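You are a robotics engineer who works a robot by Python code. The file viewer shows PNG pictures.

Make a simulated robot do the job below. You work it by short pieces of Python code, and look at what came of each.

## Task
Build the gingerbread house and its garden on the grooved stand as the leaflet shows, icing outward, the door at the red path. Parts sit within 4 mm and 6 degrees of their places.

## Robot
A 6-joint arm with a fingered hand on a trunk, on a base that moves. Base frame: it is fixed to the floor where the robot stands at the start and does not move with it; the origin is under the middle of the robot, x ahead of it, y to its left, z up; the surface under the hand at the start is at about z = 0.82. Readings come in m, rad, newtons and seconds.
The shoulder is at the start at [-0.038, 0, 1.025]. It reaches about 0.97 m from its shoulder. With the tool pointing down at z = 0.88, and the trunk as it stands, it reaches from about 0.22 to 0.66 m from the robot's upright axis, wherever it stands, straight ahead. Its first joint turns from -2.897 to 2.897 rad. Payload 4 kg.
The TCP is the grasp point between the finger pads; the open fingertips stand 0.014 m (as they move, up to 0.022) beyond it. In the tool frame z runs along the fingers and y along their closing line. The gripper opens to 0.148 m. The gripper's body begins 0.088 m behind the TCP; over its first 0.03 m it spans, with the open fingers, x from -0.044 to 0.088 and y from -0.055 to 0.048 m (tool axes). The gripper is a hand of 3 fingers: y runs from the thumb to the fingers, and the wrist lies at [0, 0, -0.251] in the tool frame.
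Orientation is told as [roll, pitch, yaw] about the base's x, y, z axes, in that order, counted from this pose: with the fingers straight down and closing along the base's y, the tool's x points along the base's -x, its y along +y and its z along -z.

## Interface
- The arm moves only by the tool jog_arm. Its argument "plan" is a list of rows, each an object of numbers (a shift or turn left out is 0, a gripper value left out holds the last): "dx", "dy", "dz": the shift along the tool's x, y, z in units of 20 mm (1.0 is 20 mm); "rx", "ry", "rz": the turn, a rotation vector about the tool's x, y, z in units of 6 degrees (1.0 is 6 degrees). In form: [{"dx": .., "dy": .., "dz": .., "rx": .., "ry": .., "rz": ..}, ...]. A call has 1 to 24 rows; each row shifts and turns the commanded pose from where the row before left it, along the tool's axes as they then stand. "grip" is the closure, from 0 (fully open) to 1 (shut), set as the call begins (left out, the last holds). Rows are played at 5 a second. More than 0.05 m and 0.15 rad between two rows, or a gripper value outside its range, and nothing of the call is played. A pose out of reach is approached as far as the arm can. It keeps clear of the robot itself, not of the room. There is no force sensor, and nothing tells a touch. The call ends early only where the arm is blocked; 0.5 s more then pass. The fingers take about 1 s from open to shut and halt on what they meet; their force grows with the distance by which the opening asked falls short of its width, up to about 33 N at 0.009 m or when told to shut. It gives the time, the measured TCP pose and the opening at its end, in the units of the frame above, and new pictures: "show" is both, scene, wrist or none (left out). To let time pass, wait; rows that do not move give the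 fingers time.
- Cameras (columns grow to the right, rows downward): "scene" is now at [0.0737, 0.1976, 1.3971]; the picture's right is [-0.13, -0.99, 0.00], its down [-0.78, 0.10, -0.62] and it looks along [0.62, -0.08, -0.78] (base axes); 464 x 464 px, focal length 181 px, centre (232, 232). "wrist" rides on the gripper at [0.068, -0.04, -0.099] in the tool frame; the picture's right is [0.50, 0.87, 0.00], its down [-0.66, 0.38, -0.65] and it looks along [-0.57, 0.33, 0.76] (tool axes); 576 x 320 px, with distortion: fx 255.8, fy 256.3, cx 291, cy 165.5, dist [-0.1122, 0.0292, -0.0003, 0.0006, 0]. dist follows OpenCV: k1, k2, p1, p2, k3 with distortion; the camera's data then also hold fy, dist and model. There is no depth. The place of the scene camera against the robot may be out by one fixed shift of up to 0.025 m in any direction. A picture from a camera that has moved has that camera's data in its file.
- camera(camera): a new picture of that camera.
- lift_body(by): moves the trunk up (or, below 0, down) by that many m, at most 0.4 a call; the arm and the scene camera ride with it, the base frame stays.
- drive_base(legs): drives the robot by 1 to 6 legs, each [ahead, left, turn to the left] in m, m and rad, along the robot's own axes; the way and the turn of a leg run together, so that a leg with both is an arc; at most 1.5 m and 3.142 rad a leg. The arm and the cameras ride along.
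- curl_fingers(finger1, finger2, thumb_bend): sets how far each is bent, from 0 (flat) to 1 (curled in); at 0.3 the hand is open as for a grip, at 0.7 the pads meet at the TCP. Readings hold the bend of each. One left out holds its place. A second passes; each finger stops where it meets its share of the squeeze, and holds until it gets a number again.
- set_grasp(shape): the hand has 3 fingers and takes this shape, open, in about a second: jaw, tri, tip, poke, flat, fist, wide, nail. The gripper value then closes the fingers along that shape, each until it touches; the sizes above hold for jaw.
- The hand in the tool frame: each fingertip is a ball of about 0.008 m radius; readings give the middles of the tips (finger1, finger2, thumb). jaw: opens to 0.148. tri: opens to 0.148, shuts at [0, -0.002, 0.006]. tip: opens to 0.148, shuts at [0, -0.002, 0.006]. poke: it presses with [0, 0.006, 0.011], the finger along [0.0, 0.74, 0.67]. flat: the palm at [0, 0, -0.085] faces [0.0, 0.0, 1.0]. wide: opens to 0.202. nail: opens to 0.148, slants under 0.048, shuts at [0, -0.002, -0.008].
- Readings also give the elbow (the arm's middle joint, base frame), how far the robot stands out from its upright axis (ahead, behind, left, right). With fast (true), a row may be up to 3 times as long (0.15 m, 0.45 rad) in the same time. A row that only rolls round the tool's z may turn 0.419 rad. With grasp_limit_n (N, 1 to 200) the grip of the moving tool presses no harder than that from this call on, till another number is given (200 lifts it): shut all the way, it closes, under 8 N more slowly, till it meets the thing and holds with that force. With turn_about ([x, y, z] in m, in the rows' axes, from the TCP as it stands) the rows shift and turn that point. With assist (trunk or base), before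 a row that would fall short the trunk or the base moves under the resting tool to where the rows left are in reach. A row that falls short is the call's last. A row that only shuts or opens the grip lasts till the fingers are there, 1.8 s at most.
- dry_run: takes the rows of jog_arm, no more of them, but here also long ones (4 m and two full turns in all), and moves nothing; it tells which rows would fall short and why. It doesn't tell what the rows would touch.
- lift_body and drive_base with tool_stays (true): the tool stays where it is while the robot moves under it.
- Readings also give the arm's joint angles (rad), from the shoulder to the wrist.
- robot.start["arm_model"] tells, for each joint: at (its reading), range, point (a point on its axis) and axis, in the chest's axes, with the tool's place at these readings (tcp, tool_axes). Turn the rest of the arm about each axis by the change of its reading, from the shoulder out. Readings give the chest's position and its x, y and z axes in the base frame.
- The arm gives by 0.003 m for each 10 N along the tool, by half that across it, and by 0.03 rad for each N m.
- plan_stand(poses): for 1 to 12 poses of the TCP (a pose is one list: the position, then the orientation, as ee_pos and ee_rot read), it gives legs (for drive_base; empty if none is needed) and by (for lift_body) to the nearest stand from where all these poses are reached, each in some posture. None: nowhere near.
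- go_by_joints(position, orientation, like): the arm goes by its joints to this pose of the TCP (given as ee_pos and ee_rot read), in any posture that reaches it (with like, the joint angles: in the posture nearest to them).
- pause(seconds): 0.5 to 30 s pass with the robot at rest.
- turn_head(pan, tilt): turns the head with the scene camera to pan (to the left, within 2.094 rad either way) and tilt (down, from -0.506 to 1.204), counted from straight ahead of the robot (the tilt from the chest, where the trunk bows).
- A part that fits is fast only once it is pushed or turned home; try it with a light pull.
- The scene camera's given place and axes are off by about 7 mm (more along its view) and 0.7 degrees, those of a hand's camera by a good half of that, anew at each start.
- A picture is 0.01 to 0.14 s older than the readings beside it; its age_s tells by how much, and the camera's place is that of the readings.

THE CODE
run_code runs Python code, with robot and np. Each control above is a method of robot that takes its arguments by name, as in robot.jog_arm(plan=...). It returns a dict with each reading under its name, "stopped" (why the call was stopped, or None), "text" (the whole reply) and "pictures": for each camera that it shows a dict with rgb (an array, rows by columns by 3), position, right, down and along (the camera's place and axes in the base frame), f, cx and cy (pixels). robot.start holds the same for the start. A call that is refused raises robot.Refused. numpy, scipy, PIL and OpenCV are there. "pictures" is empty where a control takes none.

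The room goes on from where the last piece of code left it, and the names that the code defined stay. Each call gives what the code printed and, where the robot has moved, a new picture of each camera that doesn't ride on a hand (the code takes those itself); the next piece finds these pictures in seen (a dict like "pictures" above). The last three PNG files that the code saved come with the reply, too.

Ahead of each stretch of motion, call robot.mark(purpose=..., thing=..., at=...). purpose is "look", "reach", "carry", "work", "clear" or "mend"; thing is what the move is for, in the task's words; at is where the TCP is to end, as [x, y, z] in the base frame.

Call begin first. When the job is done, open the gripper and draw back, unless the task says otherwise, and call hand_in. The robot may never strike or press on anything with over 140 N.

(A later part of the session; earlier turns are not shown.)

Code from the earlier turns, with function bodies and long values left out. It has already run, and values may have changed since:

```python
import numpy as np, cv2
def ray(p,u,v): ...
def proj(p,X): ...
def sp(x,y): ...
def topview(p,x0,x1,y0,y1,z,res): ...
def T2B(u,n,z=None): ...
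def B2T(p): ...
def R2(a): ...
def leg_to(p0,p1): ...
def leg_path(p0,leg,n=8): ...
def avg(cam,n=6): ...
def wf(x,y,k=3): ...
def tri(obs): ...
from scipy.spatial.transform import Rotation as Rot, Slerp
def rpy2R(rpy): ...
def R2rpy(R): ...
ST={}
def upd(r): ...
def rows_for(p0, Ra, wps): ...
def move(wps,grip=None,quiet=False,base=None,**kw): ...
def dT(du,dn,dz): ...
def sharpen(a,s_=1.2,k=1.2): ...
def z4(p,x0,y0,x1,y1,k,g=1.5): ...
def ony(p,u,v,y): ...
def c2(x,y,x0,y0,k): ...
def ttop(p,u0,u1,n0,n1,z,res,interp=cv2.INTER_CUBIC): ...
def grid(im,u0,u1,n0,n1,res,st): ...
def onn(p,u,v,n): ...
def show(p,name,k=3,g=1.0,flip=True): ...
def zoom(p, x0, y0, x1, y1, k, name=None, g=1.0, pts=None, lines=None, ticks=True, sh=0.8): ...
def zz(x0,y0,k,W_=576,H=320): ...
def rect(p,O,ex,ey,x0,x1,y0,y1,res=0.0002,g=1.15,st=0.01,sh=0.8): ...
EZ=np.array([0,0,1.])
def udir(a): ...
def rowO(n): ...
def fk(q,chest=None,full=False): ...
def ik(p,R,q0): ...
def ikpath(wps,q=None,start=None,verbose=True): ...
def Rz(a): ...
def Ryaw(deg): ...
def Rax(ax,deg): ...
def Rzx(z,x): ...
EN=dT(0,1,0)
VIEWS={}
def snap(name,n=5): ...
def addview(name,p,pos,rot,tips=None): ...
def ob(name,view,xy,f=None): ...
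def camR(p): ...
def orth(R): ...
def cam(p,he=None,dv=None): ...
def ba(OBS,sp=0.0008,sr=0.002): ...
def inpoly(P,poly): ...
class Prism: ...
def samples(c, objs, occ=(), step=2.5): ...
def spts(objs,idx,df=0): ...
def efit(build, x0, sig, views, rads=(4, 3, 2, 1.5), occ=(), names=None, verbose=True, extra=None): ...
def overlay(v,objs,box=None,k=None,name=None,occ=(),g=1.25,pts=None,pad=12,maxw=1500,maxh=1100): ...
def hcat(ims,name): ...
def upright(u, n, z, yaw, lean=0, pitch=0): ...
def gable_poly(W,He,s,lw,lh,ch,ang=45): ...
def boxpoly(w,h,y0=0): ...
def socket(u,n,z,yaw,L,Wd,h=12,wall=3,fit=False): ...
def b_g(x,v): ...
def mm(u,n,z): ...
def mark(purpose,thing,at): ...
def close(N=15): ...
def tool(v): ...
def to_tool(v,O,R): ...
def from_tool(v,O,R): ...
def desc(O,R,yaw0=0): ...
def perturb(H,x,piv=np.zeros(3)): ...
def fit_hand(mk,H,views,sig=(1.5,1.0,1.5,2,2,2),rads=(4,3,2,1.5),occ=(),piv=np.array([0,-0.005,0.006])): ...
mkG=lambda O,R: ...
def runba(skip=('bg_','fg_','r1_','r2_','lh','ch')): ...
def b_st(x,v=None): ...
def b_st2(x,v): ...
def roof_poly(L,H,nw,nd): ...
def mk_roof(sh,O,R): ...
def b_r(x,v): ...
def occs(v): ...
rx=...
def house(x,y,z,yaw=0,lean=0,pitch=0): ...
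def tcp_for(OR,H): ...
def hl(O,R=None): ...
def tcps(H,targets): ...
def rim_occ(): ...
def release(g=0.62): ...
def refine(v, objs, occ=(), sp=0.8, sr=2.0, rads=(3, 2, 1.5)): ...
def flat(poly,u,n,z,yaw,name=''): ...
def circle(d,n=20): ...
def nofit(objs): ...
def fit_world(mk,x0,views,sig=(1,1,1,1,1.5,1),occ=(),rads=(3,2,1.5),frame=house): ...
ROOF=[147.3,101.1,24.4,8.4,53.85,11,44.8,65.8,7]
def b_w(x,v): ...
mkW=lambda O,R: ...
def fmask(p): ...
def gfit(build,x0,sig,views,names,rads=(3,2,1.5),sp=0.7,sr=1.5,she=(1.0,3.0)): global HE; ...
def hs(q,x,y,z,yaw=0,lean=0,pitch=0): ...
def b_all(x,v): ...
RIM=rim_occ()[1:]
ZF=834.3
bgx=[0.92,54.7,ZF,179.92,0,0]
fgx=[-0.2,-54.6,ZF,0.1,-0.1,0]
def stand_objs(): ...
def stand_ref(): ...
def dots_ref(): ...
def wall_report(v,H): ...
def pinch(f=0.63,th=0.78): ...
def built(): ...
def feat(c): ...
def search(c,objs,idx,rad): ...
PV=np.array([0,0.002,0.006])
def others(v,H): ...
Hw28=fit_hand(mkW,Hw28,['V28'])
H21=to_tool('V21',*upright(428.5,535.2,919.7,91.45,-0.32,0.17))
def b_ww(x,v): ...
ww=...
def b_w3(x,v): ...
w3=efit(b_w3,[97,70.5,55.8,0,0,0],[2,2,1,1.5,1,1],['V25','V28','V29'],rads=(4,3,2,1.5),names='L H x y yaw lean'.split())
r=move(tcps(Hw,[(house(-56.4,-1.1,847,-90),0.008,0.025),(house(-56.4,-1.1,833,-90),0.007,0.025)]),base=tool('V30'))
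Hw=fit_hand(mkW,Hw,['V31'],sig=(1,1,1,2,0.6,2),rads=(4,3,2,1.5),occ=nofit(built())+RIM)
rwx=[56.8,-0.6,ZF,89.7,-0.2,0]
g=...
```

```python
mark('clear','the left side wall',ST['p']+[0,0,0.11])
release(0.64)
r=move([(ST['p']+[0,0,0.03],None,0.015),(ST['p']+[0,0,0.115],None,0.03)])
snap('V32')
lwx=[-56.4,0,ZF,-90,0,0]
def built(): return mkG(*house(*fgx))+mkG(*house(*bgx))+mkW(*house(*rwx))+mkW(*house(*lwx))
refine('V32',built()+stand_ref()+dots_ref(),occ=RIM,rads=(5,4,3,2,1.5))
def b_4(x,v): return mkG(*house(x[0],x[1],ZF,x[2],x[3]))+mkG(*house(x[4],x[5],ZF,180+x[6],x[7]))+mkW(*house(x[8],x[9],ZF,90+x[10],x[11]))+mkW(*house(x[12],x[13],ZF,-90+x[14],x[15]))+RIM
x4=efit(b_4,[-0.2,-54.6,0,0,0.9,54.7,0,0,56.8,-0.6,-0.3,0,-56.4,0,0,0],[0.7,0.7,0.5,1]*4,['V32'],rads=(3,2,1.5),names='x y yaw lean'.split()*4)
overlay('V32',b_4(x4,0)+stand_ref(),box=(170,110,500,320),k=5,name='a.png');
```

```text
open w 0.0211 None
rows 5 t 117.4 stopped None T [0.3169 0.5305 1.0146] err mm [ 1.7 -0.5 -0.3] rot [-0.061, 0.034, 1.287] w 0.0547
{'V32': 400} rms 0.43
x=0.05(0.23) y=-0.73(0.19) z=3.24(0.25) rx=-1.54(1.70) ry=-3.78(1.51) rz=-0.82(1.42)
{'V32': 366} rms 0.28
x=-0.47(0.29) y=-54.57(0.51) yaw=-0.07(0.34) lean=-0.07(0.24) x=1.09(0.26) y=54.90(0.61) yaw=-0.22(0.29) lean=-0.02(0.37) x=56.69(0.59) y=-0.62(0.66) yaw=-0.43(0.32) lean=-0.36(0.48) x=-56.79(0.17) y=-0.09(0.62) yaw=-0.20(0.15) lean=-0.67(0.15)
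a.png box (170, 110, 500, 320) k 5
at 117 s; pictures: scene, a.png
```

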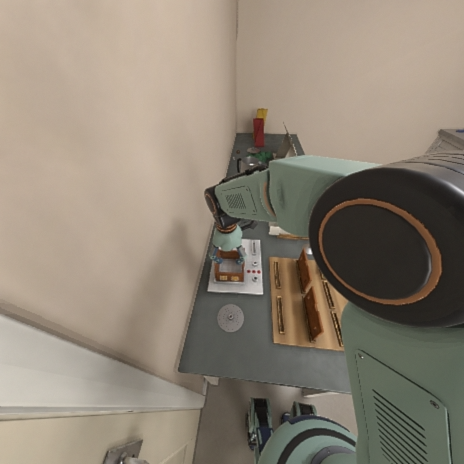

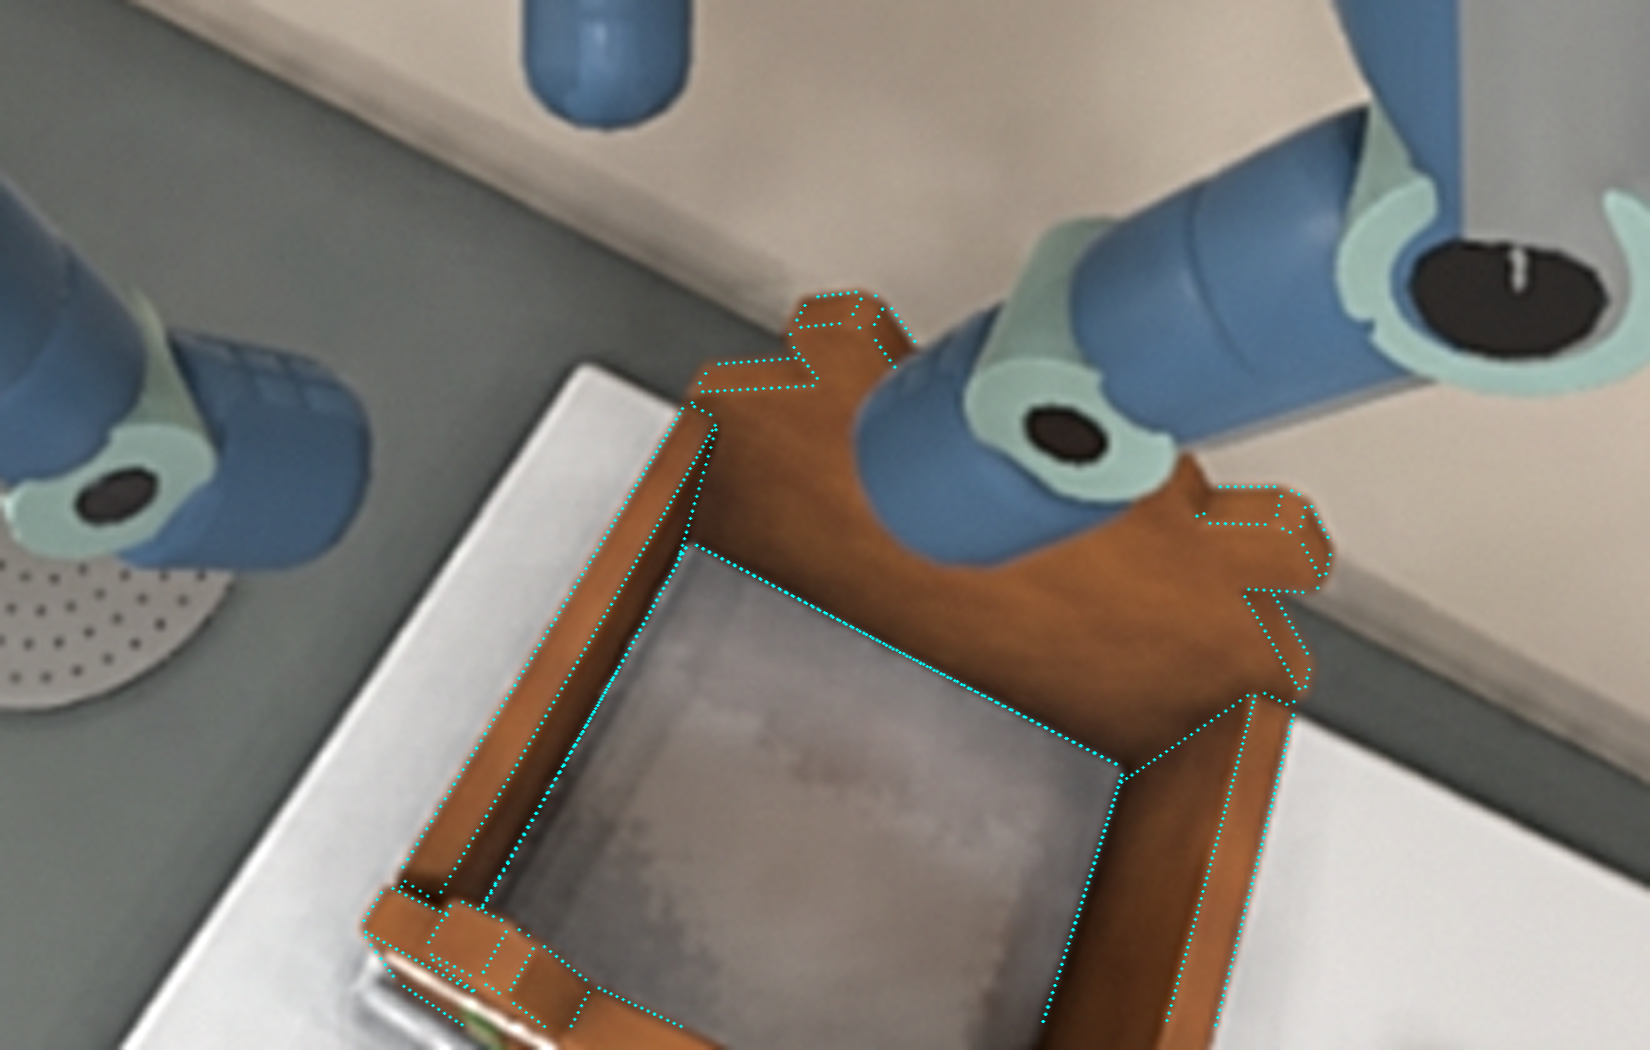

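```python
fgx=[-0.35,-54.6,ZF,0,0,0]; bgx=[1.1,54.8,ZF,179.85,0,0]; lwx=[-56.6,0.8,ZF,-90.2,0,0]
def tool_pt(v,fx,fy,nrm,d):
    c=cam(VIEWS[v]); t,R=tool(v); o,dr=ray(c,575-fx,319-fy); o=R.T@(o-t); dr=R.T@dr; nrm=np.array(nrm,float)
    return ((o+dr*(d-o@nrm)/(dr@nrm))*1000).round(1)
f4=lambda x,y:(200+(x+.5)/4-.5,(y+.5)/4-.5)
print('knuckle',tool_pt('V30',*f4(800,620),[1,0,0],0.011),'distal joint',tool_pt('V30',*f4(500,693),[1,0,0],0.009))
print('outline',[tool_pt('V30',*f4(*q),[1,0,0],0.003)[1:].tolist() for q in [(360,715),(380,765),(425,790),(480,778),(545,745),(660,700),(780,690),(850,692),(930,600),(1110,260),(1230,0),(820,0),(750,400),(735,475),(560,535),(470,600),(400,635)]])
f5=lambda x,y:(170+(x+.5)/5-.5,110+(y+.5)/5-.5)
print('open knuckle',tool_pt('V32',*f5(1508,300),[1,0,0],0.011),tool_pt('V32',*f5(1065,433),[1,0,0],0.009),[tool_pt('V32',*f5(*q),[1,0,0],0.003)[1:].tolist() for q in [(855,445),(890,535),(965,565),(1060,540),(1130,500)]],VIEWS['V32']['tips'][2])
print('tips',VIEWS['V30']['tips'].tolist())
def roof_pose(side,lift=0,ds=0,dy=0):
    # side +1 right, -1 left; lift along the normal, ds up the slope (mm); ds=0: ridge edge at the peak
    O,Rh=house(0.35,0.1,ZF+72.1+59.95); ex,ey=Rh[:,0],-Rh[:,2]
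    m=(side*ex+EZ)/np.sqrt(2); d=(-side*ex+EZ)/np.sqrt(2)
    return O+(d*(ds-ROOF[1])+m*(3.5+lift)+ey*dy)/1000,np.stack([np.cross(d,m),d,m],1)
def grasp_in_plate(r_,h,alpha,xsign=1):
    # tool pose in the plate's frame; thumb on the plain side; alpha: hand leans toward +r
    a=np.radians(alpha); z=np.array([-np.sin(a),-np.cos(a),0]); y=np.array([0,0,1.]); x=np.cross(y,z); R=np.stack([x,y,z],1)
    return np.array([r_,h,0])/1000-R@np.array([0,0.0015,0.0055]),R
def comp(A_,B_): return A_[0]+A_[1]@B_[0],A_[1]@B_[1]
def inv(A_): return -A_[1].T@A_[0],A_[1].T
P1=upright(rx[9],rx[10],830,rx[11]); P2=upright(rx[13],rx[14],830,rx[15])
for al in (25,35,45):
    g1=grasp_in_plate(-8,77,al); print('alpha',al)
    up=lambda P,z:(P[0]+[0,0,z],P[1])
    w_=[(mm(280,380,1050),Ryaw(0)),(mm(240,280,1030),Ryaw(-90)),comp(up(P1,0.06),g1),comp(P1,g1),comp(up(P1,0.12),g1),comp(up(roof_pose(-1,40),0.03),g1),comp(roof_pose(-1,0),g1),up(comp(roof_pose(-1,0,12),g1),0.05)]
    q,_=ikpath(w_)
```

```text
knuckle [ 11.  -42.3 -41.9] distal joint [  9.  -20.2 -15.8]
outline [[-1.0, 8.8], [-4.2, 18.0], [-11.0, 18.8], [-18.1, 10.2], [-24.8, -2.1], [-34.6, -17.3], [-44.1, -25.3], [-49.4, -28.5], [-50.9, -41.3], [-49.7, -70.0], [-48.5, -83.8], [-29.6, -79.9], [-32.9, -53.1], [-33.8, -46.2], [-21.2, -33.3], [-13.5, -20.2], [-5.8, -10.0]]
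open knuckle [ 11.  -60.6 -46.5] [  9.  -43.8 -17.1] [[-28.5, 5.8], [-34.6, 18.2], [-42.3, 17.1], [-48.6, 5.8], [-51.6, -4.3]] [ 0.0004 -0.0348  0.0059]
tips [[0.0182, 0.0109, 0.0062], [-0.0186, 0.0116, 0.0049], [-0.0003, -0.0067, 0.0048]]
alpha 25
[0.28 0.38 1.05] q [-0.27  0.17  1.89 -0.04  0.95 -1.28] err 0.0000 margin 0.68
[0.24 0.28 1.03] q [-0.03  0.08  2.09 -0.01  0.84  0.03] err 0.0000 margin 0.47
[0.194 0.236 0.972] q [ 0.08  0.35  1.96 -0.02  1.14  1.52] err 0.0000 margin 0.49
[0.194 0.236 0.912] q [ 0.07  0.47  1.98 -0.02  1.    1.52] err 0.0000 margin 0.58
[0.194 0.236 1.032] q [ 0.08  0.25  1.91 -0.02  1.29  1.51] err 0.0000 margin 0.60
[0.329 0.539 1.013] q [-0.26  0.9   0.97  0.58  1.77  3.49] err 0.0000 margin -0.49
[0.357 0.54  0.954] q [-0.25  1.1   0.74  0.58  1.81  3.5 ] err 0.0000 margin -0.50
[0.366 0.54  1.013] q [-0.25  1.07  0.63  0.6   1.93  3.59] err 0.0000 margin -0.58
alpha 35
[0.28 0.38 1.05] q [-0.27  0.17  1.89 -0.04  0.95 -1.28] err 0.0000 margin 0.68
[0.24 0.28 1.03] q [-0.03  0.08  2.09 -0.01  0.84  0.03] err 0.0000 margin 0.47
[0.195 0.236 0.972] q [ 0.07  0.46  1.83 -0.03  1.33  1.52] err 0.0000 margin 0.50
[0.195 0.236 0.912] q [ 0.07  0.58  1.84 -0.03  1.2   1.53] err 0.0000 margin 0.73
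[0.195 0.236 1.032] q [ 0.07  0.36  1.79 -0.03  1.46  1.52] err 0.0000 margin 0.54
[0.328 0.538 1.012] q [-0.21  0.85  1.13  0.71  1.67  3.41] err 0.0000 margin -0.41
[0.357 0.539 0.954] q [-0.2   1.02  0.94  0.71  1.68  3.41] err 0.0000 margin -0.41
[0.365 0.539 1.012] q [-0.2   0.97  0.87  0.72  1.77  3.5 ] err 0.0000 margin -0.49
alpha 45
[0.28 0.38 1.05] q [-0.27  0.17  1.89 -0.04  0.95 -1.28] err 0.0000 margin 0.68
[0.24 0.28 1.03] q [-0.03  0.08  2.09 -0.01  0.84  0.03] err 0.0000 margin 0.47
[0.195 0.236 0.971] q [ 0.07  0.58  1.7  -0.03  1.51  1.53] err 0.0000 margin 0.50
[0.195 0.236 0.911] q [ 0.06  0.7   1.7  -0.03  1.4   1.53] err 0.0000 margin 0.61
[0.195 0.236 1.031] q [ 0.07  0.48  1.68 -0.03  1.63  1.52] err 0.0000 margin 0.37
[0.328 0.537 1.012] q [-0.16  0.8   1.28  0.85  1.58  3.31] err 0.0000 margin -0.31
[0.356 0.538 0.953] q [-0.15  0.98  1.11  0.85  1.59  3.31] err 0.0000 margin -0.31
[0.365 0.538 1.012] q [-0.15  0.91  1.07  0.86  1.66  3.4 ] err 0.0000 margin -0.39
at 117 s; pictures: none, as the robot has not moved
```

```python
def Rturn(R,deg): return Rz(np.radians(deg))@R
g1=grasp_in_plate(-8,77,32)
Gp=comp(P1,g1); Gl=comp(roof_pose(-1,0),g1)
w_=[(mm(280,380,1050),Ryaw(0)),(mm(240,280,1030),Ryaw(-90)),comp(up(P1,0.06),g1),Gp,comp(up(P1,0.10),g1),(mm(230,300,1040),Ryaw(-90)),(mm(270,400,1050),Ryaw(0)),(mm(300,480,1050),Rax(EN,20)@Ryaw(75)),comp(up(roof_pose(-1,40),0.03),g1),Gl,up(comp(roof_pose(-1,0,12),g1),0.05)]
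q,st=ikpath(w_)
print('right plate')
for al in (-90,-86):
    g2=grasp_in_plate(-68,73,al)
    w2_=[(mm(330,430,1060),Ryaw(45)),(mm(320,330,1050),Rax(EN,-30)@Ryaw(-80)),comp(up(P2,0.10),g2),comp(P2,g2),comp(up(P2,0.12),g2),comp(up(roof_pose(1,40),0.02),g2),comp(roof_pose(1,0),g2)]
    ikpath(w2_,q,st)
for nm_,G_ in (('rack2',comp(P2,g2)),('house2',comp(roof_pose(1,0),g2)),('house1',Gl)):
    print(nm_,robot.plan_stand(poses=[[*G_[0],*R2rpy(G_[1])]])['text'].replace('\n',' '))
```

```text
[0.28 0.38 1.05] q [-0.27  0.17  1.89 -0.04  0.95 -1.28] err 0.0000 margin 0.68
[0.24 0.28 1.03] q [-0.03  0.08  2.09 -0.01  0.84  0.03] err 0.0000 margin 0.47
[0.195 0.236 0.972] q [ 0.07  0.43  1.87 -0.02  1.27  1.52] err 0.0000 margin 0.50
[0.195 0.236 0.912] q [ 0.07  0.55  1.88 -0.03  1.14  1.53] err 0.0000 margin 0.68
[0.195 0.236 1.012] q [ 0.07  0.36  1.84 -0.02  1.36  1.52] err 0.0000 margin 0.64
[0.23 0.3  1.04] q [-0.09  0.04  2.11 -0.02  0.86  0.1 ] err 0.0000 margin 0.46
[0.27 0.4  1.05] q [-0.32  0.17  1.9  -0.05  0.95 -1.23] err 0.0000 margin 0.48
[0.3  0.48 1.05] q [-0.39  0.52  1.38  0.08  1.45 -2.51] err 0.0000 margin 0.49
[0.329 0.538 1.012] q [-0.22  0.86  1.09  0.67  1.7  -2.84] err 0.0000 margin 0.16
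[0.357 0.539 0.954] q [-0.21  1.04  0.89  0.67  1.71 -2.84] err 0.0000 margin 0.16
[0.365 0.539 1.013] q [-0.21  1.    0.81  0.68  1.81 -2.76] err 0.0000 margin 0.19
right plate
[0.33 0.43 1.06] q [-0.34  0.31  1.64 -0.05  1.06 -2.  ] err 0.0000 margin 0.29
[0.32 0.33 1.05] q [-0.19  0.01  2.23 -0.43  0.27  0.38] err 0.0000 margin 0.33
[0.297 0.234 1.003] q [ 0.15  0.75  2.68  2.98  1.99 -1.62] err 0.0000 margin -0.14
[0.297 0.234 0.903] q [ 0.14  1.1   2.49  2.97  2.15 -1.64] err 0.0000 margin -0.14
[0.297 0.234 1.023] q [ 0.15  0.66  2.71  2.98  1.93 -1.61] err 0.0000 margin -0.14
[0.424 0.462 0.996] q [ 0.09  0.99  1.38  1.48  1.65 -1.72] err 0.0000 margin -0.04
[0.395 0.461 0.948] q [ 0.1   1.05  1.45  1.47  1.64 -1.85] err 0.0000 margin 0.36
[0.33 0.43 1.06] q [-0.34  0.31  1.64 -0.05  1.06 -2.  ] err 0.0000 margin 0.29
[0.32 0.33 1.05] q [-0.19  0.01  2.23 -0.43  0.27  0.38] err 0.0000 margin 0.33
[0.297 0.234 1.003] q [ 0.15  0.67  2.71  2.98  1.87 -1.61] err 0.0000 margin -0.15
[0.297 0.234 0.903] q [ 0.14  1.04  2.53  2.98  2.06 -1.64] err 0.0000 margin -0.12
[0.297 0.234 1.023] q [ 0.15  0.58  2.73  2.98  1.8  -1.6 ] err 0.0000 margin -0.16
[0.423 0.462 0.996] q [ 0.09  0.94  1.45  1.49  1.58 -1.75] err 0.0000 margin -0.06
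[0.395 0.461 0.948] q [ 0.1   1.    1.53  1.49  1.57 -1.88] err 0.0000 margin 0.43
rack2 legs: [[-0.075, 0.0, 0.0]] by: 0.0
house2 legs: [] by: 0.0
house1 legs: [] by: 0.0
at 117 s; pictures: scene
```

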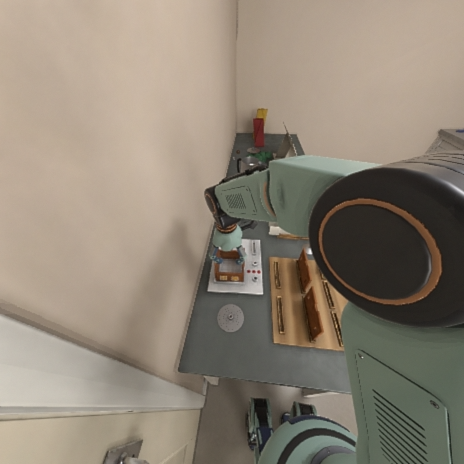

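```python
mkR=lambda O,R:[mk_roof(ROOF,O,R)]
mark('reach','the left roof plate',Gp[0])
Gh=comp(up(P1,0.06),g1)
r=move([(mm(280,400,1045),Ryaw(0),0.04,0.145),(mm(235,290,1025),Ryaw(-90),0.04,0.145),(*Gh,0.04,0.145)],grip=0.62)
snap('V33'); print(r['joint angles'],r['fingertips'])
RS=[socket(199.6,233.9,830,-0.8,151,11),socket(370.7,232,830,-0.8,151,11)]
p1x=fit_world(mkR,[199.6,233.9,830,-0.84,0,0],['V33'],sig=(1.5,1.5,1.5,1,.5,.3),occ=RS,frame=upright,rads=(5,4,3,2,1.5))
overlay('V33',mkR(*upright(*p1x))+RS,box=(100,40,480,320),k=4,name='a.png');
```

```text
rows 34 t 124.9 stopped None T [0.1967 0.2342 0.9716] err mm [ 1.7 -1.8 -0.1] rot [0.004, -0.569, 2.835] w 0.0567
[0.07, 0.436, 0.0, 1.862, -0.026, 1.276, 1.524] [[0.0311, 0.018, 0.0061], [-0.0323, 0.0183, 0.0061], [0.0004, -0.0358, 0.0059]]
{'V33': 222} rms 0.33
x=199.52(1.05) y=235.25(0.39) z=828.65(0.67) yaw=-0.87(0.12) lean=-0.00(0.23) pitch=-0.14(0.22)
a.png box (100, 40, 480, 320) k 4
at 125 s; pictures: scene, a.png
```

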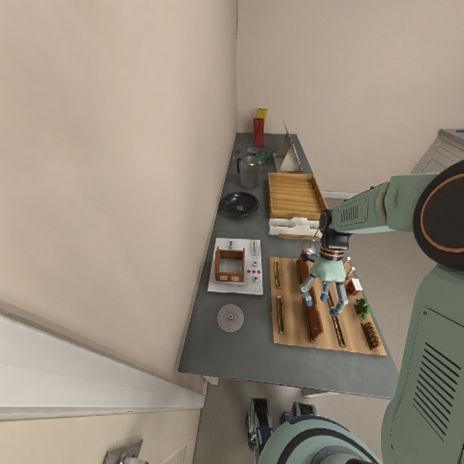

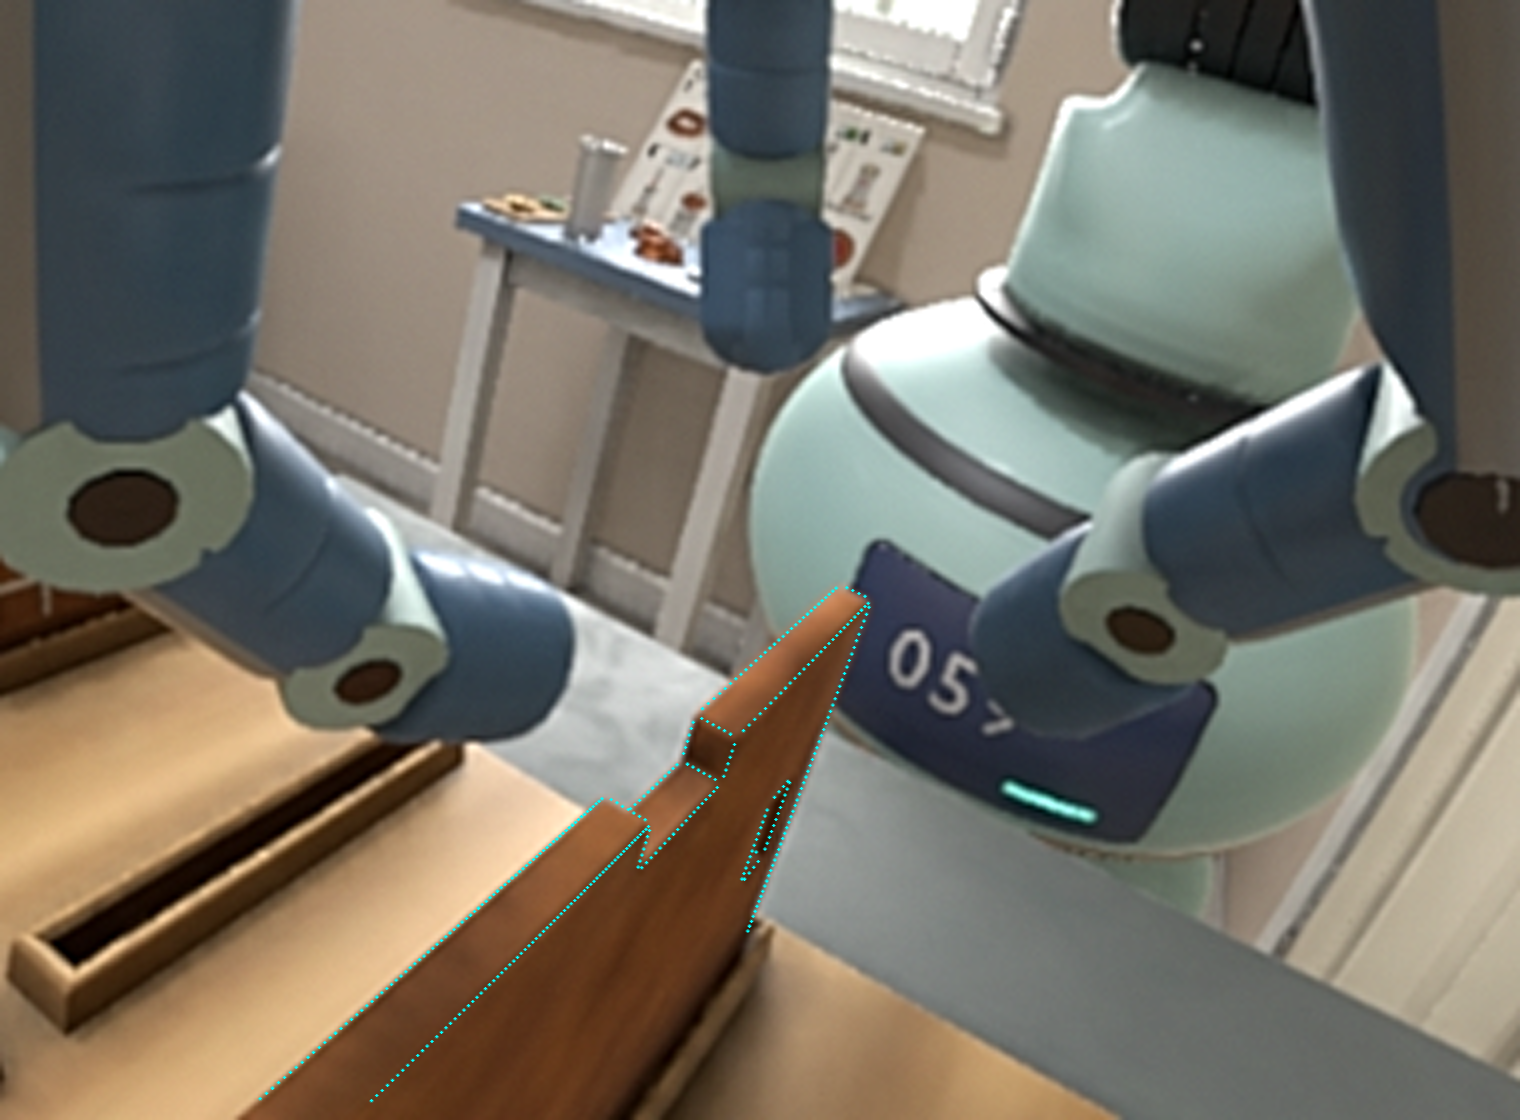

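```python
P1=upright(*p1x[:4]); g1=grasp_in_plate(-8,77,32); g1=(g1[0]+np.array([0,0,-0.0007]),g1[1])
Gp=comp(P1,g1)
r=move([(*Gp,0.02)],base=tool('V33'),grasp_limit_n=22)
pinch(); snap('V34')
Hr=fit_hand(mkR,to_tool('V34',*P1),['V34'],occ=RS,sig=(1,1.5,1,1.5,1,1.5),piv=PV)
mark('carry','the left roof plate',Gl[0])
r=move([(ST['p']+[0,0,0.02],None,0.012),(ST['p']+[0,0,0.12],None,0.034)])
snap('V35'); print(r['fingertips'])
Hr=fit_hand(mkR,Hr,['V35'],sig=(1.5,1.5,1.5,3,2,3),rads=(8,5,3,2,1.5),piv=PV)
hcat([overlay('V34',mkR(*from_tool('V34',*Hr))+RS,box=(180,0,440,320),k=3),overlay('V35',mkR(*from_tool('V35',*Hr)),box=(180,0,440,320),k=3)],'a.png')
```

```text
rows 3 t 126.0 stopped None T [0.1945 0.2379 0.9125] err mm [0.1 0.3 2.2] rot [0.0, -0.558, 2.837] w 0.0567
pinch: w 0.0117 [0.61, 0.61, 0.73] [[0.019, 0.0149, 0.0074], [-0.0192, 0.0148, 0.0068], [-0.0001, -0.004, 0.0035]] None
{'V34': 264} rms 0.32
x=0.10(0.07) y=1.32(0.14) z=-1.08(0.17) rx=1.09(0.16) ry=0.02(0.09) rz=-0.94(0.11)
 in hand [48.3  2.4 67. ] | world u,n,z=[200.2 235.9 829.5] yaw -0.65 lean 1.42 pitch 0.02
rows 5 t 128.7 stopped None T [0.1934 0.2383 1.0306] err mm [-0.8  0.8 -2.3] rot [0.002, -0.555, 2.837] w 0.0111
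[[0.0189, 0.0133, 0.0072], [-0.0179, 0.0136, 0.0072], [0.0002, -0.0043, 0.0039]]
{'V35': 327} rms 0.32
x=-0.20(0.08) y=-1.27(0.14) z=0.21(0.17) rx=0.02(0.08) ry=-0.26(0.12) rz=0.88(0.11)
 in hand [47.9  1.8 67.4] | world u,n,z=[197.8 236.8 949. ] yaw -1.49 lean 1.04 pitch -0.22
at 129 s; pictures: scene, a.png
```

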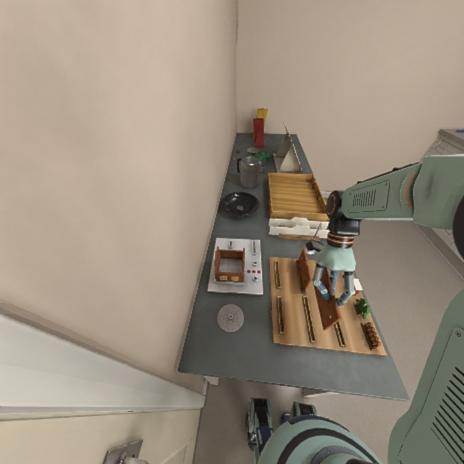

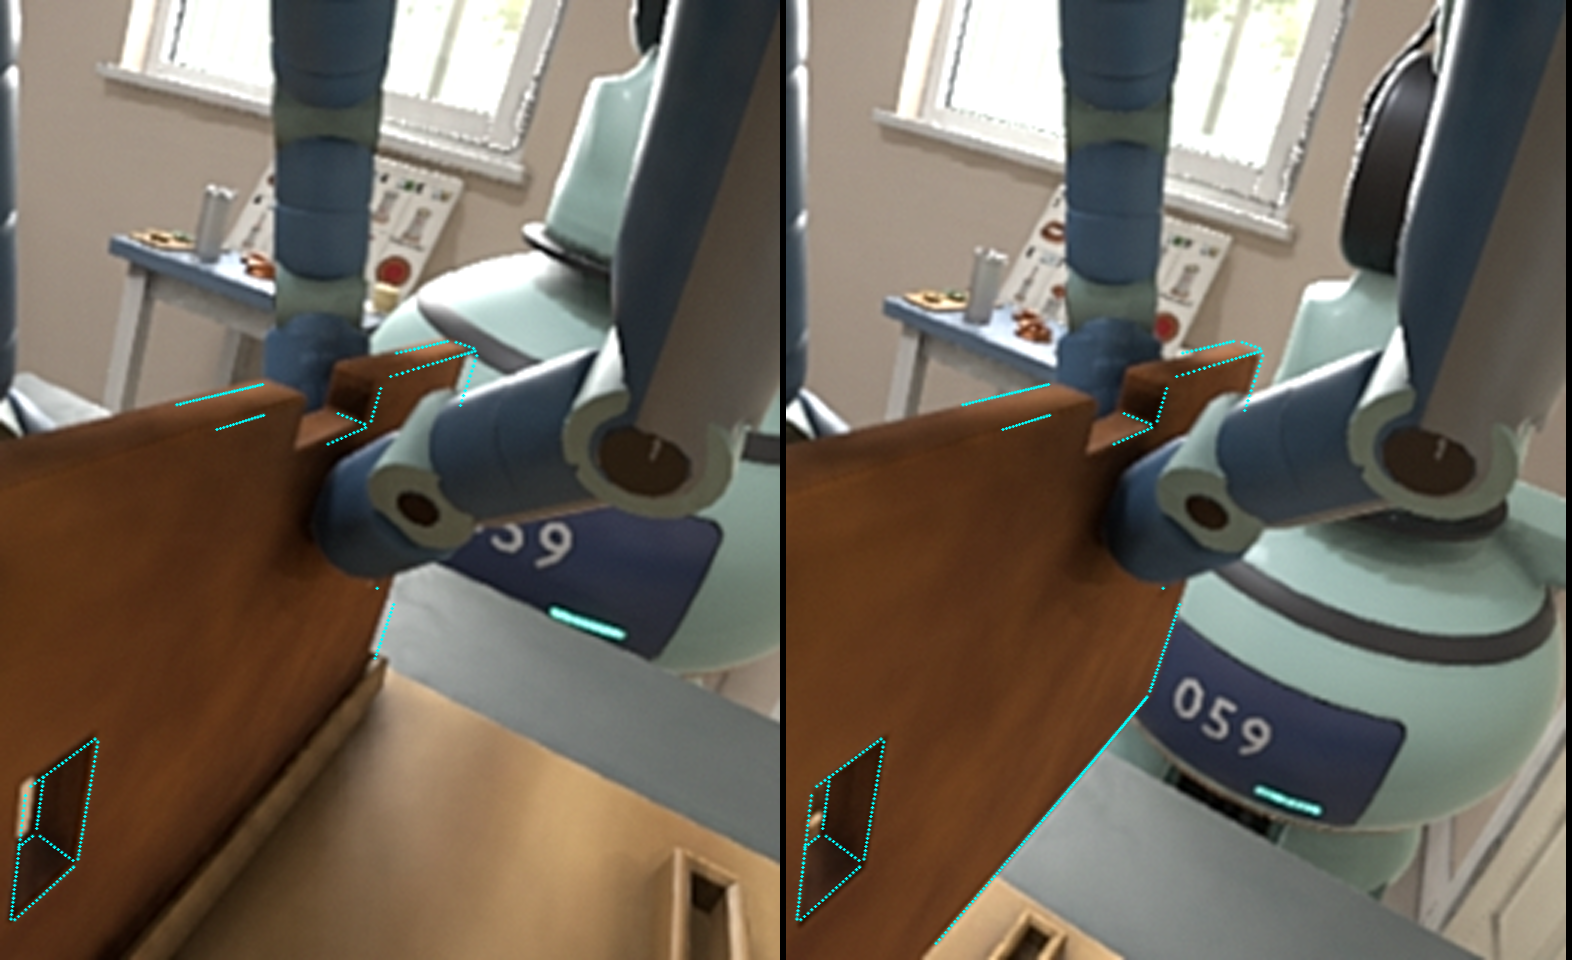

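```python
def sdist(o,P):
    L=(P-o.O)@o.R; q=L[:,:2]; d=np.full(len(P),9.)
    for pl in [o.poly]+o.holes:
        for i in range(len(pl)):
            a,b=pl[i],pl[(i+1)%len(pl)]; t=np.clip((q-a)@(b-a)/((b-a)@(b-a)),0,1); d=np.minimum(d,np.linalg.norm(q-a-t[:,None]*(b-a),axis=1))
    ins=inpoly(q,o.poly)
    for h in o.holes: ins&=~inpoly(q,h)
    d=np.where(ins,-d,d); e=np.abs(L[:,2])-o.t/2
    return np.where((d<0)&(e<0),np.maximum(d,e),np.hypot(np.maximum(d,0),np.maximum(e,0)))
def hand_model(rt,rf):
    S=[]; N_=[]
    for nm_,ang,rho in (('thumb',-90,rt),('f1',30,rf),('f2',150,rf)):
        e=np.array([np.cos(np.radians(ang)),np.sin(np.radians(ang)),0]); k=(rho-6.7)/28.1
        J=[(rho,5.5,8.5),(20.2+23.6*k,-15.8-1.3*k,11),(42.3+18.3*k,-42-4.5*k,13),(38+2*k,-85,13)]
        for a,b in zip(J[:-1],J[1:]):
            for t in np.linspace(0,1,5):
                c=np.array(a)*(1-t)+np.array(b)*t; S.append([*(e*c[0]+[0,0,c[1]]),c[2]]); N_.append(nm_)
    for a in np.arange(0,360,30):
        for z in(-100,-125): S.append([37*np.cos(np.radians(a)),37*np.sin(np.radians(a)),z,13]); N_.append('palm')
    S.append([0,0,-100,14]); N_.append('palm')
    for c in ([72,-42,-106,18],[62,-56,-106,16],[80,-26,-106,16],[50,-29,-112,13],[80,-46,-125,18]): S.append(c); N_.append('cam')
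    for z,r_ in((-160,48),(-200,55),(-251,68)): S.append([0,0,z,r_]); N_.append('wrist')
    return np.array(S)/1000,np.array(N_)
def clear(poses,statics,hm,held=None,n=6,verbose=True):
    S,N_=hm; out=[]
    for i in range(max(1,len(poses)-1)):
        A_=poses[i]; B_=poses[min(i+1,len(poses)-1)]; rv=Rot.from_matrix(A_[1].T@B_[1]).as_rotvec(); best={}
        for t in np.linspace(0,1,n):
            p=A_[0]*(1-t)+B_[0]*t; R=A_[1]@Rot.from_rotvec(rv*t).as_matrix(); P=p+S[:,:3]@R.T
            for sn,o in statics.items():
                d=sdist(o,P)-S[:,3]; j=d.argmin(); k='hand'
                if k not in best or d[j]<best[k][0]: best[k]=(d[j],N_[j],sn)
                if held:
                    E=held[0](*comp((p,R),held[1]))[0].edges(); Q=np.concatenate([E[:,0]*(1-s_)+E[:,1]*s_ for s_ in np.linspace(0,1,12)]); d=sdist(o,Q).min()
                    if 'held' not in best or d<best['held'][0]: best['held']=(d,'',sn)
        if verbose: print(i,{k:(round(v[0]*1000,1),)+tuple(map(str,v[1:])) for k,v in best.items()})
def slab(u0,u1,n0,n1,z0,z1):
    return Prism(boxpoly(u1-u0,z1-z0),(n1-n0)/1000,*upright((u0+u1)/2,(n0+n1)/2,z0,0))
STAT=dict(fg=mkG(*house(*fgx))[0],bg=mkG(*house(*bgx))[0],rw=mkW(*house(*rwx))[0],lw=mkW(*house(*lwx))[0],roof2=mkR(*P2)[0],wall=slab(-500,1500,668,900,0,2000),table=slab(0,1500,-10,650,790,831),stand=slab(272,562,402,624,820,849),spike=slab(526,538,156,168,820,1000),letters=slab(600,680,45,358,820,912))
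def tilted(u,n,z,yaw,tilt): return upright(u,n,z,yaw,-tilt)
print(desc(*roof_pose(-1,40)))
path=[upright(225,290,960,90),upright(250,380,975,180),tilted(255,490,975,245,22),roof_pose(-1,45,5),roof_pose(-1,24,1)]
Wp=[tcp_for(P,Hr) for P in path]
ikpath(Wp+[tcp_for(roof_pose(-1,0),Hr)])
clear([(ST['p'],ST['R'])]+Wp+[tcp_for(roof_pose(-1,0.3,1),Hr)],STAT,hand_model(4.3,23),(mkR,Hr))
```

```text
u,n,z=[269.9 531.8 925.6] yaw -88.57 lean -45.00 pitch 0.00
[0.222 0.285 1.042] q [-0.4   0.14  2.11 -0.65  1.09  0.79] err 0.0000 margin 0.46
[0.255 0.377 1.057] q [-0.38 -0.13  2.4  -0.8   0.3  -0.5 ] err 0.0000 margin 0.17
[0.288 0.481 1.05 ] q [-0.13  0.29  1.88  0.8   1.02 -2.98] err 0.0000 margin 0.02
[0.33  0.539 0.989] q [-0.22  0.92  1.05  0.67  1.7  -2.86] err 0.0000 margin 0.05
[0.342 0.539 0.971] q [-0.22  0.99  0.97  0.67  1.72 -2.85] err 0.0000 margin 0.15
[0.359 0.539 0.953] q [-0.21  1.08  0.83  0.67  1.76 -2.83] err 0.0000 margin 0.17
0 {'hand': (np.float64(105.6), 'f1', 'roof2'), 'held': (np.float64(30.1), '', 'roof2')}
1 {'hand': (np.float64(122.9), 'f1', 'roof2'), 'held': (np.float64(51.0), '', 'roof2')}
2 {'hand': (np.float64(96.6), 'thumb', 'fg'), 'held': (np.float64(30.5), '', 'fg')}
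3 {'hand': (np.float64(26.4), 'thumb', 'fg'), 'held': (np.float64(30.4), '', 'fg')}
4 {'hand': (np.float64(25.2), 'thumb', 'fg'), 'held': (np.float64(9.5), '', 'fg')}
5 {'hand': (np.float64(10.6), 'f1', 'fg'), 'held': (np.float64(-0.2), '', 'fg')}
at 129 s; pictures: none, as the robot has not moved
```

```python
path=[upright(225,290,960,90),tilted(262,390,980,175,12),tilted(265,490,980,228,32),roof_pose(-1,45,5),roof_pose(-1,25,1)]
Wp=[tcp_for(P,Hr) for P in path]
ikpath(Wp); clear([(ST['p'],ST['R'])]+Wp,STAT,hand_model(4.3,23),(mkR,Hr))
rows=rows_for(ST['p'],ST['R'],[(*w_,0.035,0.14) for w_ in Wp]); print(len(rows))
print(robot.dry_run(plan=rows_for(ST['p'],ST['R'],[(*w_,0.1,0.5) for w_ in Wp]))['text'])
```

```text
[0.222 0.285 1.042] q [-0.4   0.14  2.11 -0.65  1.09  0.79] err 0.0000 margin 0.46
[0.266 0.369 1.06 ] q [-0.23 -0.14  2.42  0.    0.14 -1.22] err 0.0000 margin 0.15
[0.303 0.463 1.048] q [-0.04  0.3   1.94  0.97  1.01 -2.86] err 0.0000 margin 0.14
[0.33  0.539 0.989] q [-0.22  0.92  1.05  0.67  1.7  -2.86] err 0.0000 margin 0.14
[0.342 0.539 0.972] q [-0.22  0.98  0.97  0.67  1.72 -2.85] err 0.0000 margin 0.15
0 {'hand': (np.float64(105.6), 'f1', 'roof2'), 'held': (np.float64(30.1), '', 'roof2')}
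1 {'hand': (np.float64(122.9), 'f1', 'roof2'), 'held': (np.float64(49.1), '', 'roof2')}
2 {'hand': (np.float64(89.7), 'thumb', 'fg'), 'held': (np.float64(26.3), '', 'fg')}
3 {'hand': (np.float64(21.6), 'thumb', 'fg'), 'held': (np.float64(30.4), '', 'fg')}
4 {'hand': (np.float64(25.7), 'thumb', 'fg'), 'held': (np.float64(10.5), '', 'fg')}
38
every row is in reach
fingertips at the last pose, as now bent (base frame): [[0.684, 0.261, 0.972], [0.704, 0.288, 0.987], [0.708, 0.27, 0.968]]
at 129 s; pictures: scene
```

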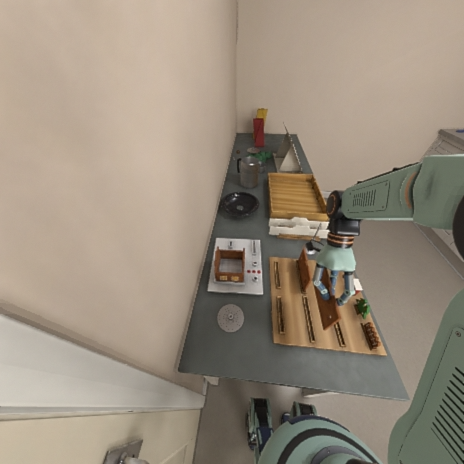

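```python
Wp=[(mm(220,310,1060),Ryaw(-90)),(mm(255,400,1070),Ryaw(0)),(mm(290,480,1055),Rax(EN,22)@Ryaw(70)),tcp_for(roof_pose(-1,45,5),Hr),tcp_for(roof_pose(-1,25,1),Hr)]
ikpath(Wp); clear([(ST['p'],ST['R'])]+Wp,STAT,hand_model(4.3,23),(mkR,Hr),n=10)
```

```text
[0.22 0.31 1.06] q [-0.12 -0.01  2.11 -0.02  0.91  0.13] err 0.0000 margin 0.46
[0.255 0.4   1.07 ] q [-0.33  0.11  1.92 -0.05  0.99 -1.21] err 0.0000 margin 0.48
[0.29  0.48  1.055] q [-0.39  0.51  1.38  0.09  1.48 -2.42] err 0.0000 margin 0.53
[0.33  0.539 0.989] q [-0.22  0.92  1.05  0.67  1.7  -2.86] err 0.0000 margin 0.14
[0.342 0.539 0.972] q [-0.22  0.98  0.97  0.67  1.72 -2.85] err 0.0000 margin 0.15
0 {'hand': (np.float64(108.3), 'f1', 'roof2'), 'held': (np.float64(30.1), '', 'roof2')}
1 {'hand': (np.float64(136.6), 'f2', 'fg'), 'held': (np.float64(93.2), '', 'fg')}
2 {'hand': (np.float64(100.1), 'thumb', 'fg'), 'held': (np.float64(59.7), '', 'fg')}
3 {'hand': (np.float64(28.0), 'thumb', 'fg'), 'held': (np.float64(30.4), '', 'fg')}
4 {'hand': (np.float64(25.7), 'thumb', 'fg'), 'held': (np.float64(10.5), '', 'fg')}
at 129 s; pictures: none, as the robot has not moved
```

```python
r=move([(*w_,0.035,0.14) for w_ in Wp[:-1]]+[(*Wp[-1],0.012)],base=tool('V35'))
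snap('V36'); print(r['fingertips'],r['joint angles'])
def roof_report(v,H,side):
    O,R=from_tool(v,*H); O0,R0_=roof_pose(side); e=np.degrees(Rot.from_matrix(R0_.T@R).as_rotvec()); s=''
    for k in (1,-1):
        c=np.array([k*ROOF[4],(ROOF[6]+ROOF[7])/2,0])/1000; d=R0_.T@((O+R@c)-(O0+R0_@c))*1000
        s+=' | %s slot: along ridge(+back) %.1f, up slope %.1f, lift %.1f'%('back' if k*side>0 else 'front',d[0]*side,d[1],d[2])
    print('rot',e.round(2),s)
Hr=fit_hand(mkR,Hr,['V36'],sig=(1.5,1.5,1.5,3,2,3),rads=(8,5,3,2,1.5),piv=PV,occ=nofit(built()))
refine('V36',built()+dots_ref(),occ=mkR(*from_tool('V36',*Hr))+rim_occ(),rads=(5,3,2,1.5))
roof_report('V36',Hr,-1)
overlay('V36',mkR(*from_tool('V36',*Hr))+built()+dots_ref()+rim_occ(),box=(0,0,576,320),k=3,name='a.png');
```

```text
rows 42 t 137.7 stopped None T [0.3422 0.5376 0.9724] err mm [ 0.2 -1.5  0.6] rot [0.885, -0.384, 0.893] w 0.0108
[[0.0175, 0.013, 0.0072], [-0.0187, 0.0135, 0.0071], [0.0003, -0.005, 0.0055]] [-0.218, 0.979, 0.0, 0.983, 0.668, 1.71, -2.859]
{'V36': 253} rms 0.35
x=0.22(0.09) y=0.04(0.15) z=1.06(0.18) rx=2.07(0.19) ry=-0.33(0.10) rz=-0.84(0.12)
 in hand [47.7 -1.1 68.7] | world u,n,z=[283.4 532.  913.2] yaw -89.11 lean -42.61 pitch -0.07
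{'V36': 650} rms 0.31
x=-0.34(0.08) y=0.15(0.12) z=0.47(0.10) rx=-0.78(1.29) ry=-8.03(0.94) rz=-3.51(1.03)
rot [ 2.84 -0.43 -0.62]  | front slot: along ridge(+back) -0.4, up slope 0.2, lift 24.8 | back slot: along ridge(+back) -0.4, up slope 1.3, lift 24.0
a.png box (0, 0, 576, 320) k 3
at 138 s; pictures: scene, a.png
```

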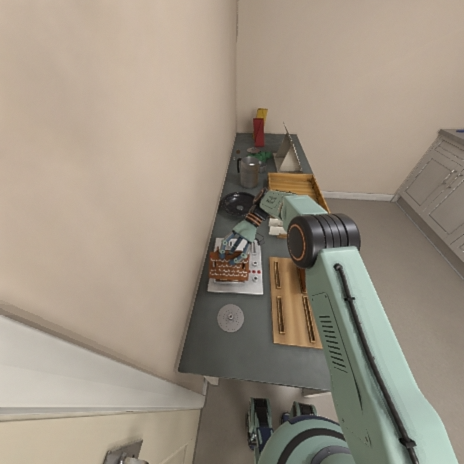

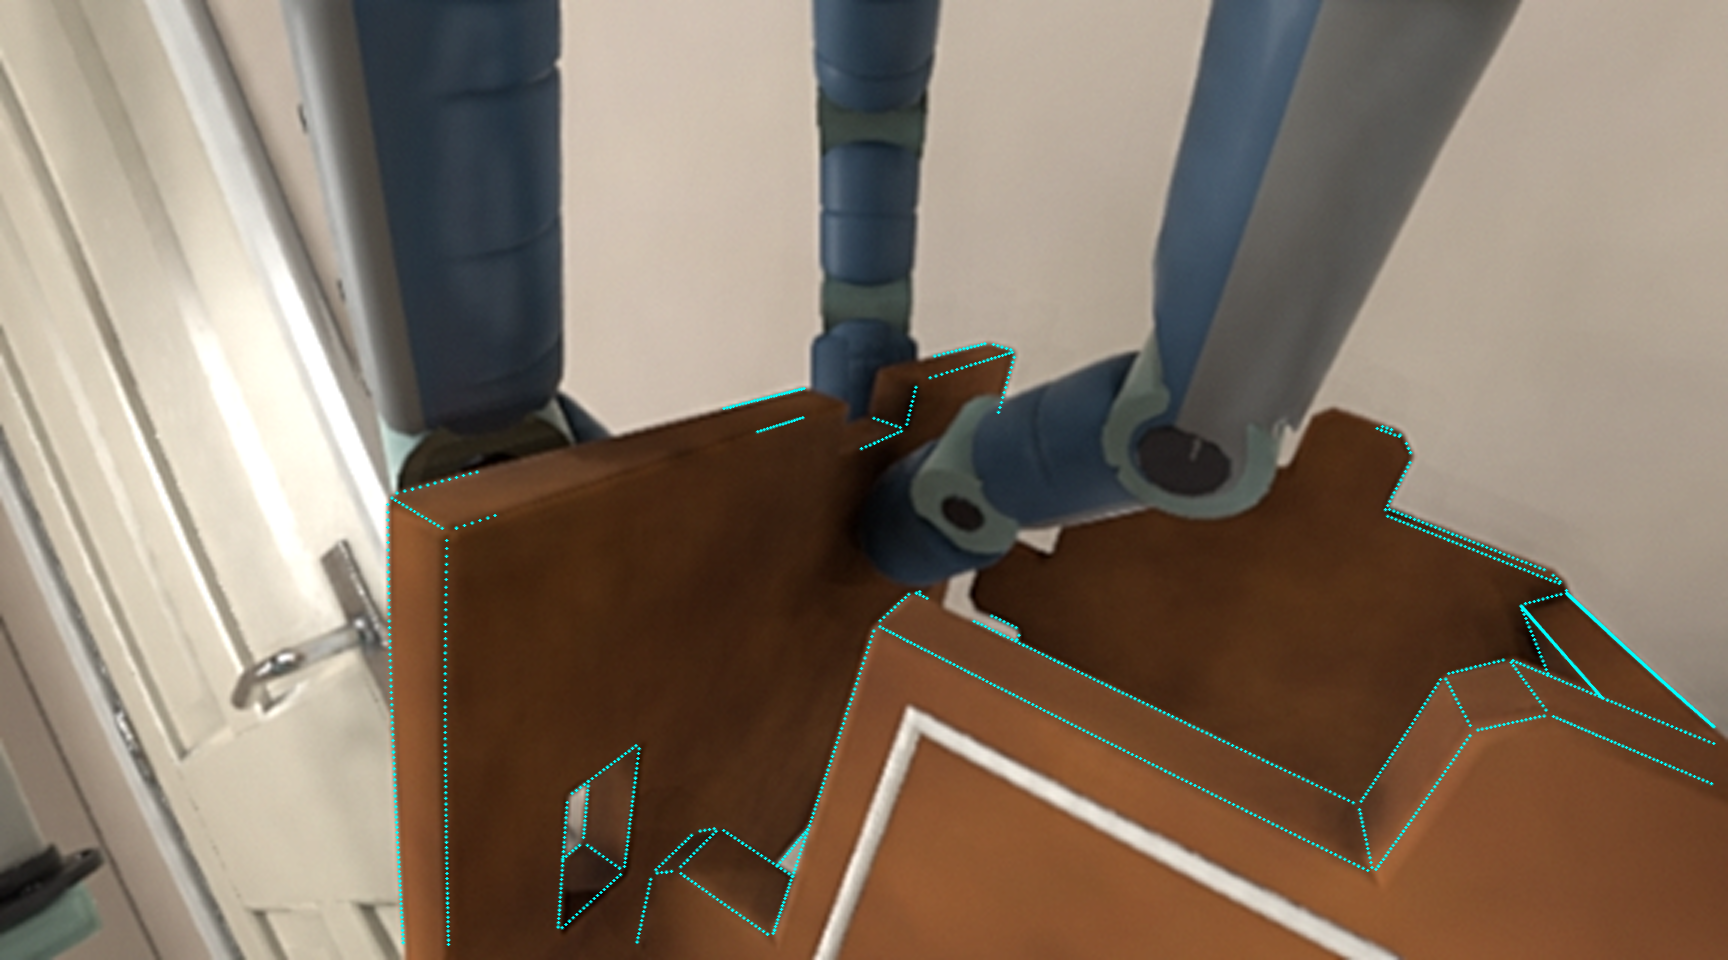

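```python
r=move(tcps(Hr,[(roof_pose(-1,16.5,1.2,0),0.004,0.02)]),base=tool('V36'))
def meas_roof(v,H,side,box=(0,0,576,320),k=3,name='a.png',rads=(4,3,2,1.5)):
    snap(v); H=fit_hand(mkR,H,[v],sig=(1,1,1,2,1,2),rads=rads,piv=PV,occ=nofit(built()))
    refine(v,built()+dots_ref(),occ=mkR(*from_tool(v,*H))+rim_occ(),rads=(5,3,2,1.5),sp=1.0,sr=4)
    H=fit_hand(mkR,H,[v],sig=(.5,.5,.5,1,.5,1),rads=(2,1.5),piv=PV,occ=nofit(built()))
    roof_report(v,H,side); print(ST['fingertips'])
    overlay(v,mkR(*from_tool(v,*H))+built()+rim_occ(),box=box,k=k,name=name); return H
Hr=meas_roof('V37',Hr,-1,box=(110,100,480,320),k=4)
```

```text
rows 3 t 138.8 stopped None T [0.3488 0.5397 0.9657] err mm [ 0.4  0.8 -0.7] rot [0.933, -0.359, 0.89] w 0.0108
{'V37': 223} rms 0.31
x=0.07(0.08) y=-0.19(0.15) z=-0.08(0.17) rx=0.51(0.19) ry=0.13(0.09) rz=-0.26(0.13)
 in hand [47.9 -2.  68.4] | world u,n,z=[288.5 530.9 908.6] yaw -88.36 lean -44.99 pitch 0.25
{'V37': 670} rms 0.19
x=-0.62(0.07) y=0.56(0.15) z=0.65(0.12) rx=3.70(1.32) ry=-3.61(0.84) rz=1.45(0.79)
{'V37': 224} rms 0.31
x=0.01(0.08) y=-0.01(0.14) z=-0.01(0.16) rx=-0.00(0.18) ry=-0.00(0.09) rz=-0.00(0.12)
 in hand [47.9 -2.  68.4] | world u,n,z=[287.9 531.4 909. ] yaw -88.28 lean -44.85 pitch -0.00
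rot [0.15 0.21 0.2 ]  | front slot: along ridge(+back) -0.6, up slope 1.2, lift 15.5 | back slot: along ridge(+back) -0.6, up slope 0.8, lift 15.9
[[0.0175, 0.013, 0.0072], [-0.0187, 0.0135, 0.0071], [0.0003, -0.005, 0.0055]]
a.png box (110, 100, 480, 320) k 4
at 139 s; pictures: scene, a.png
```

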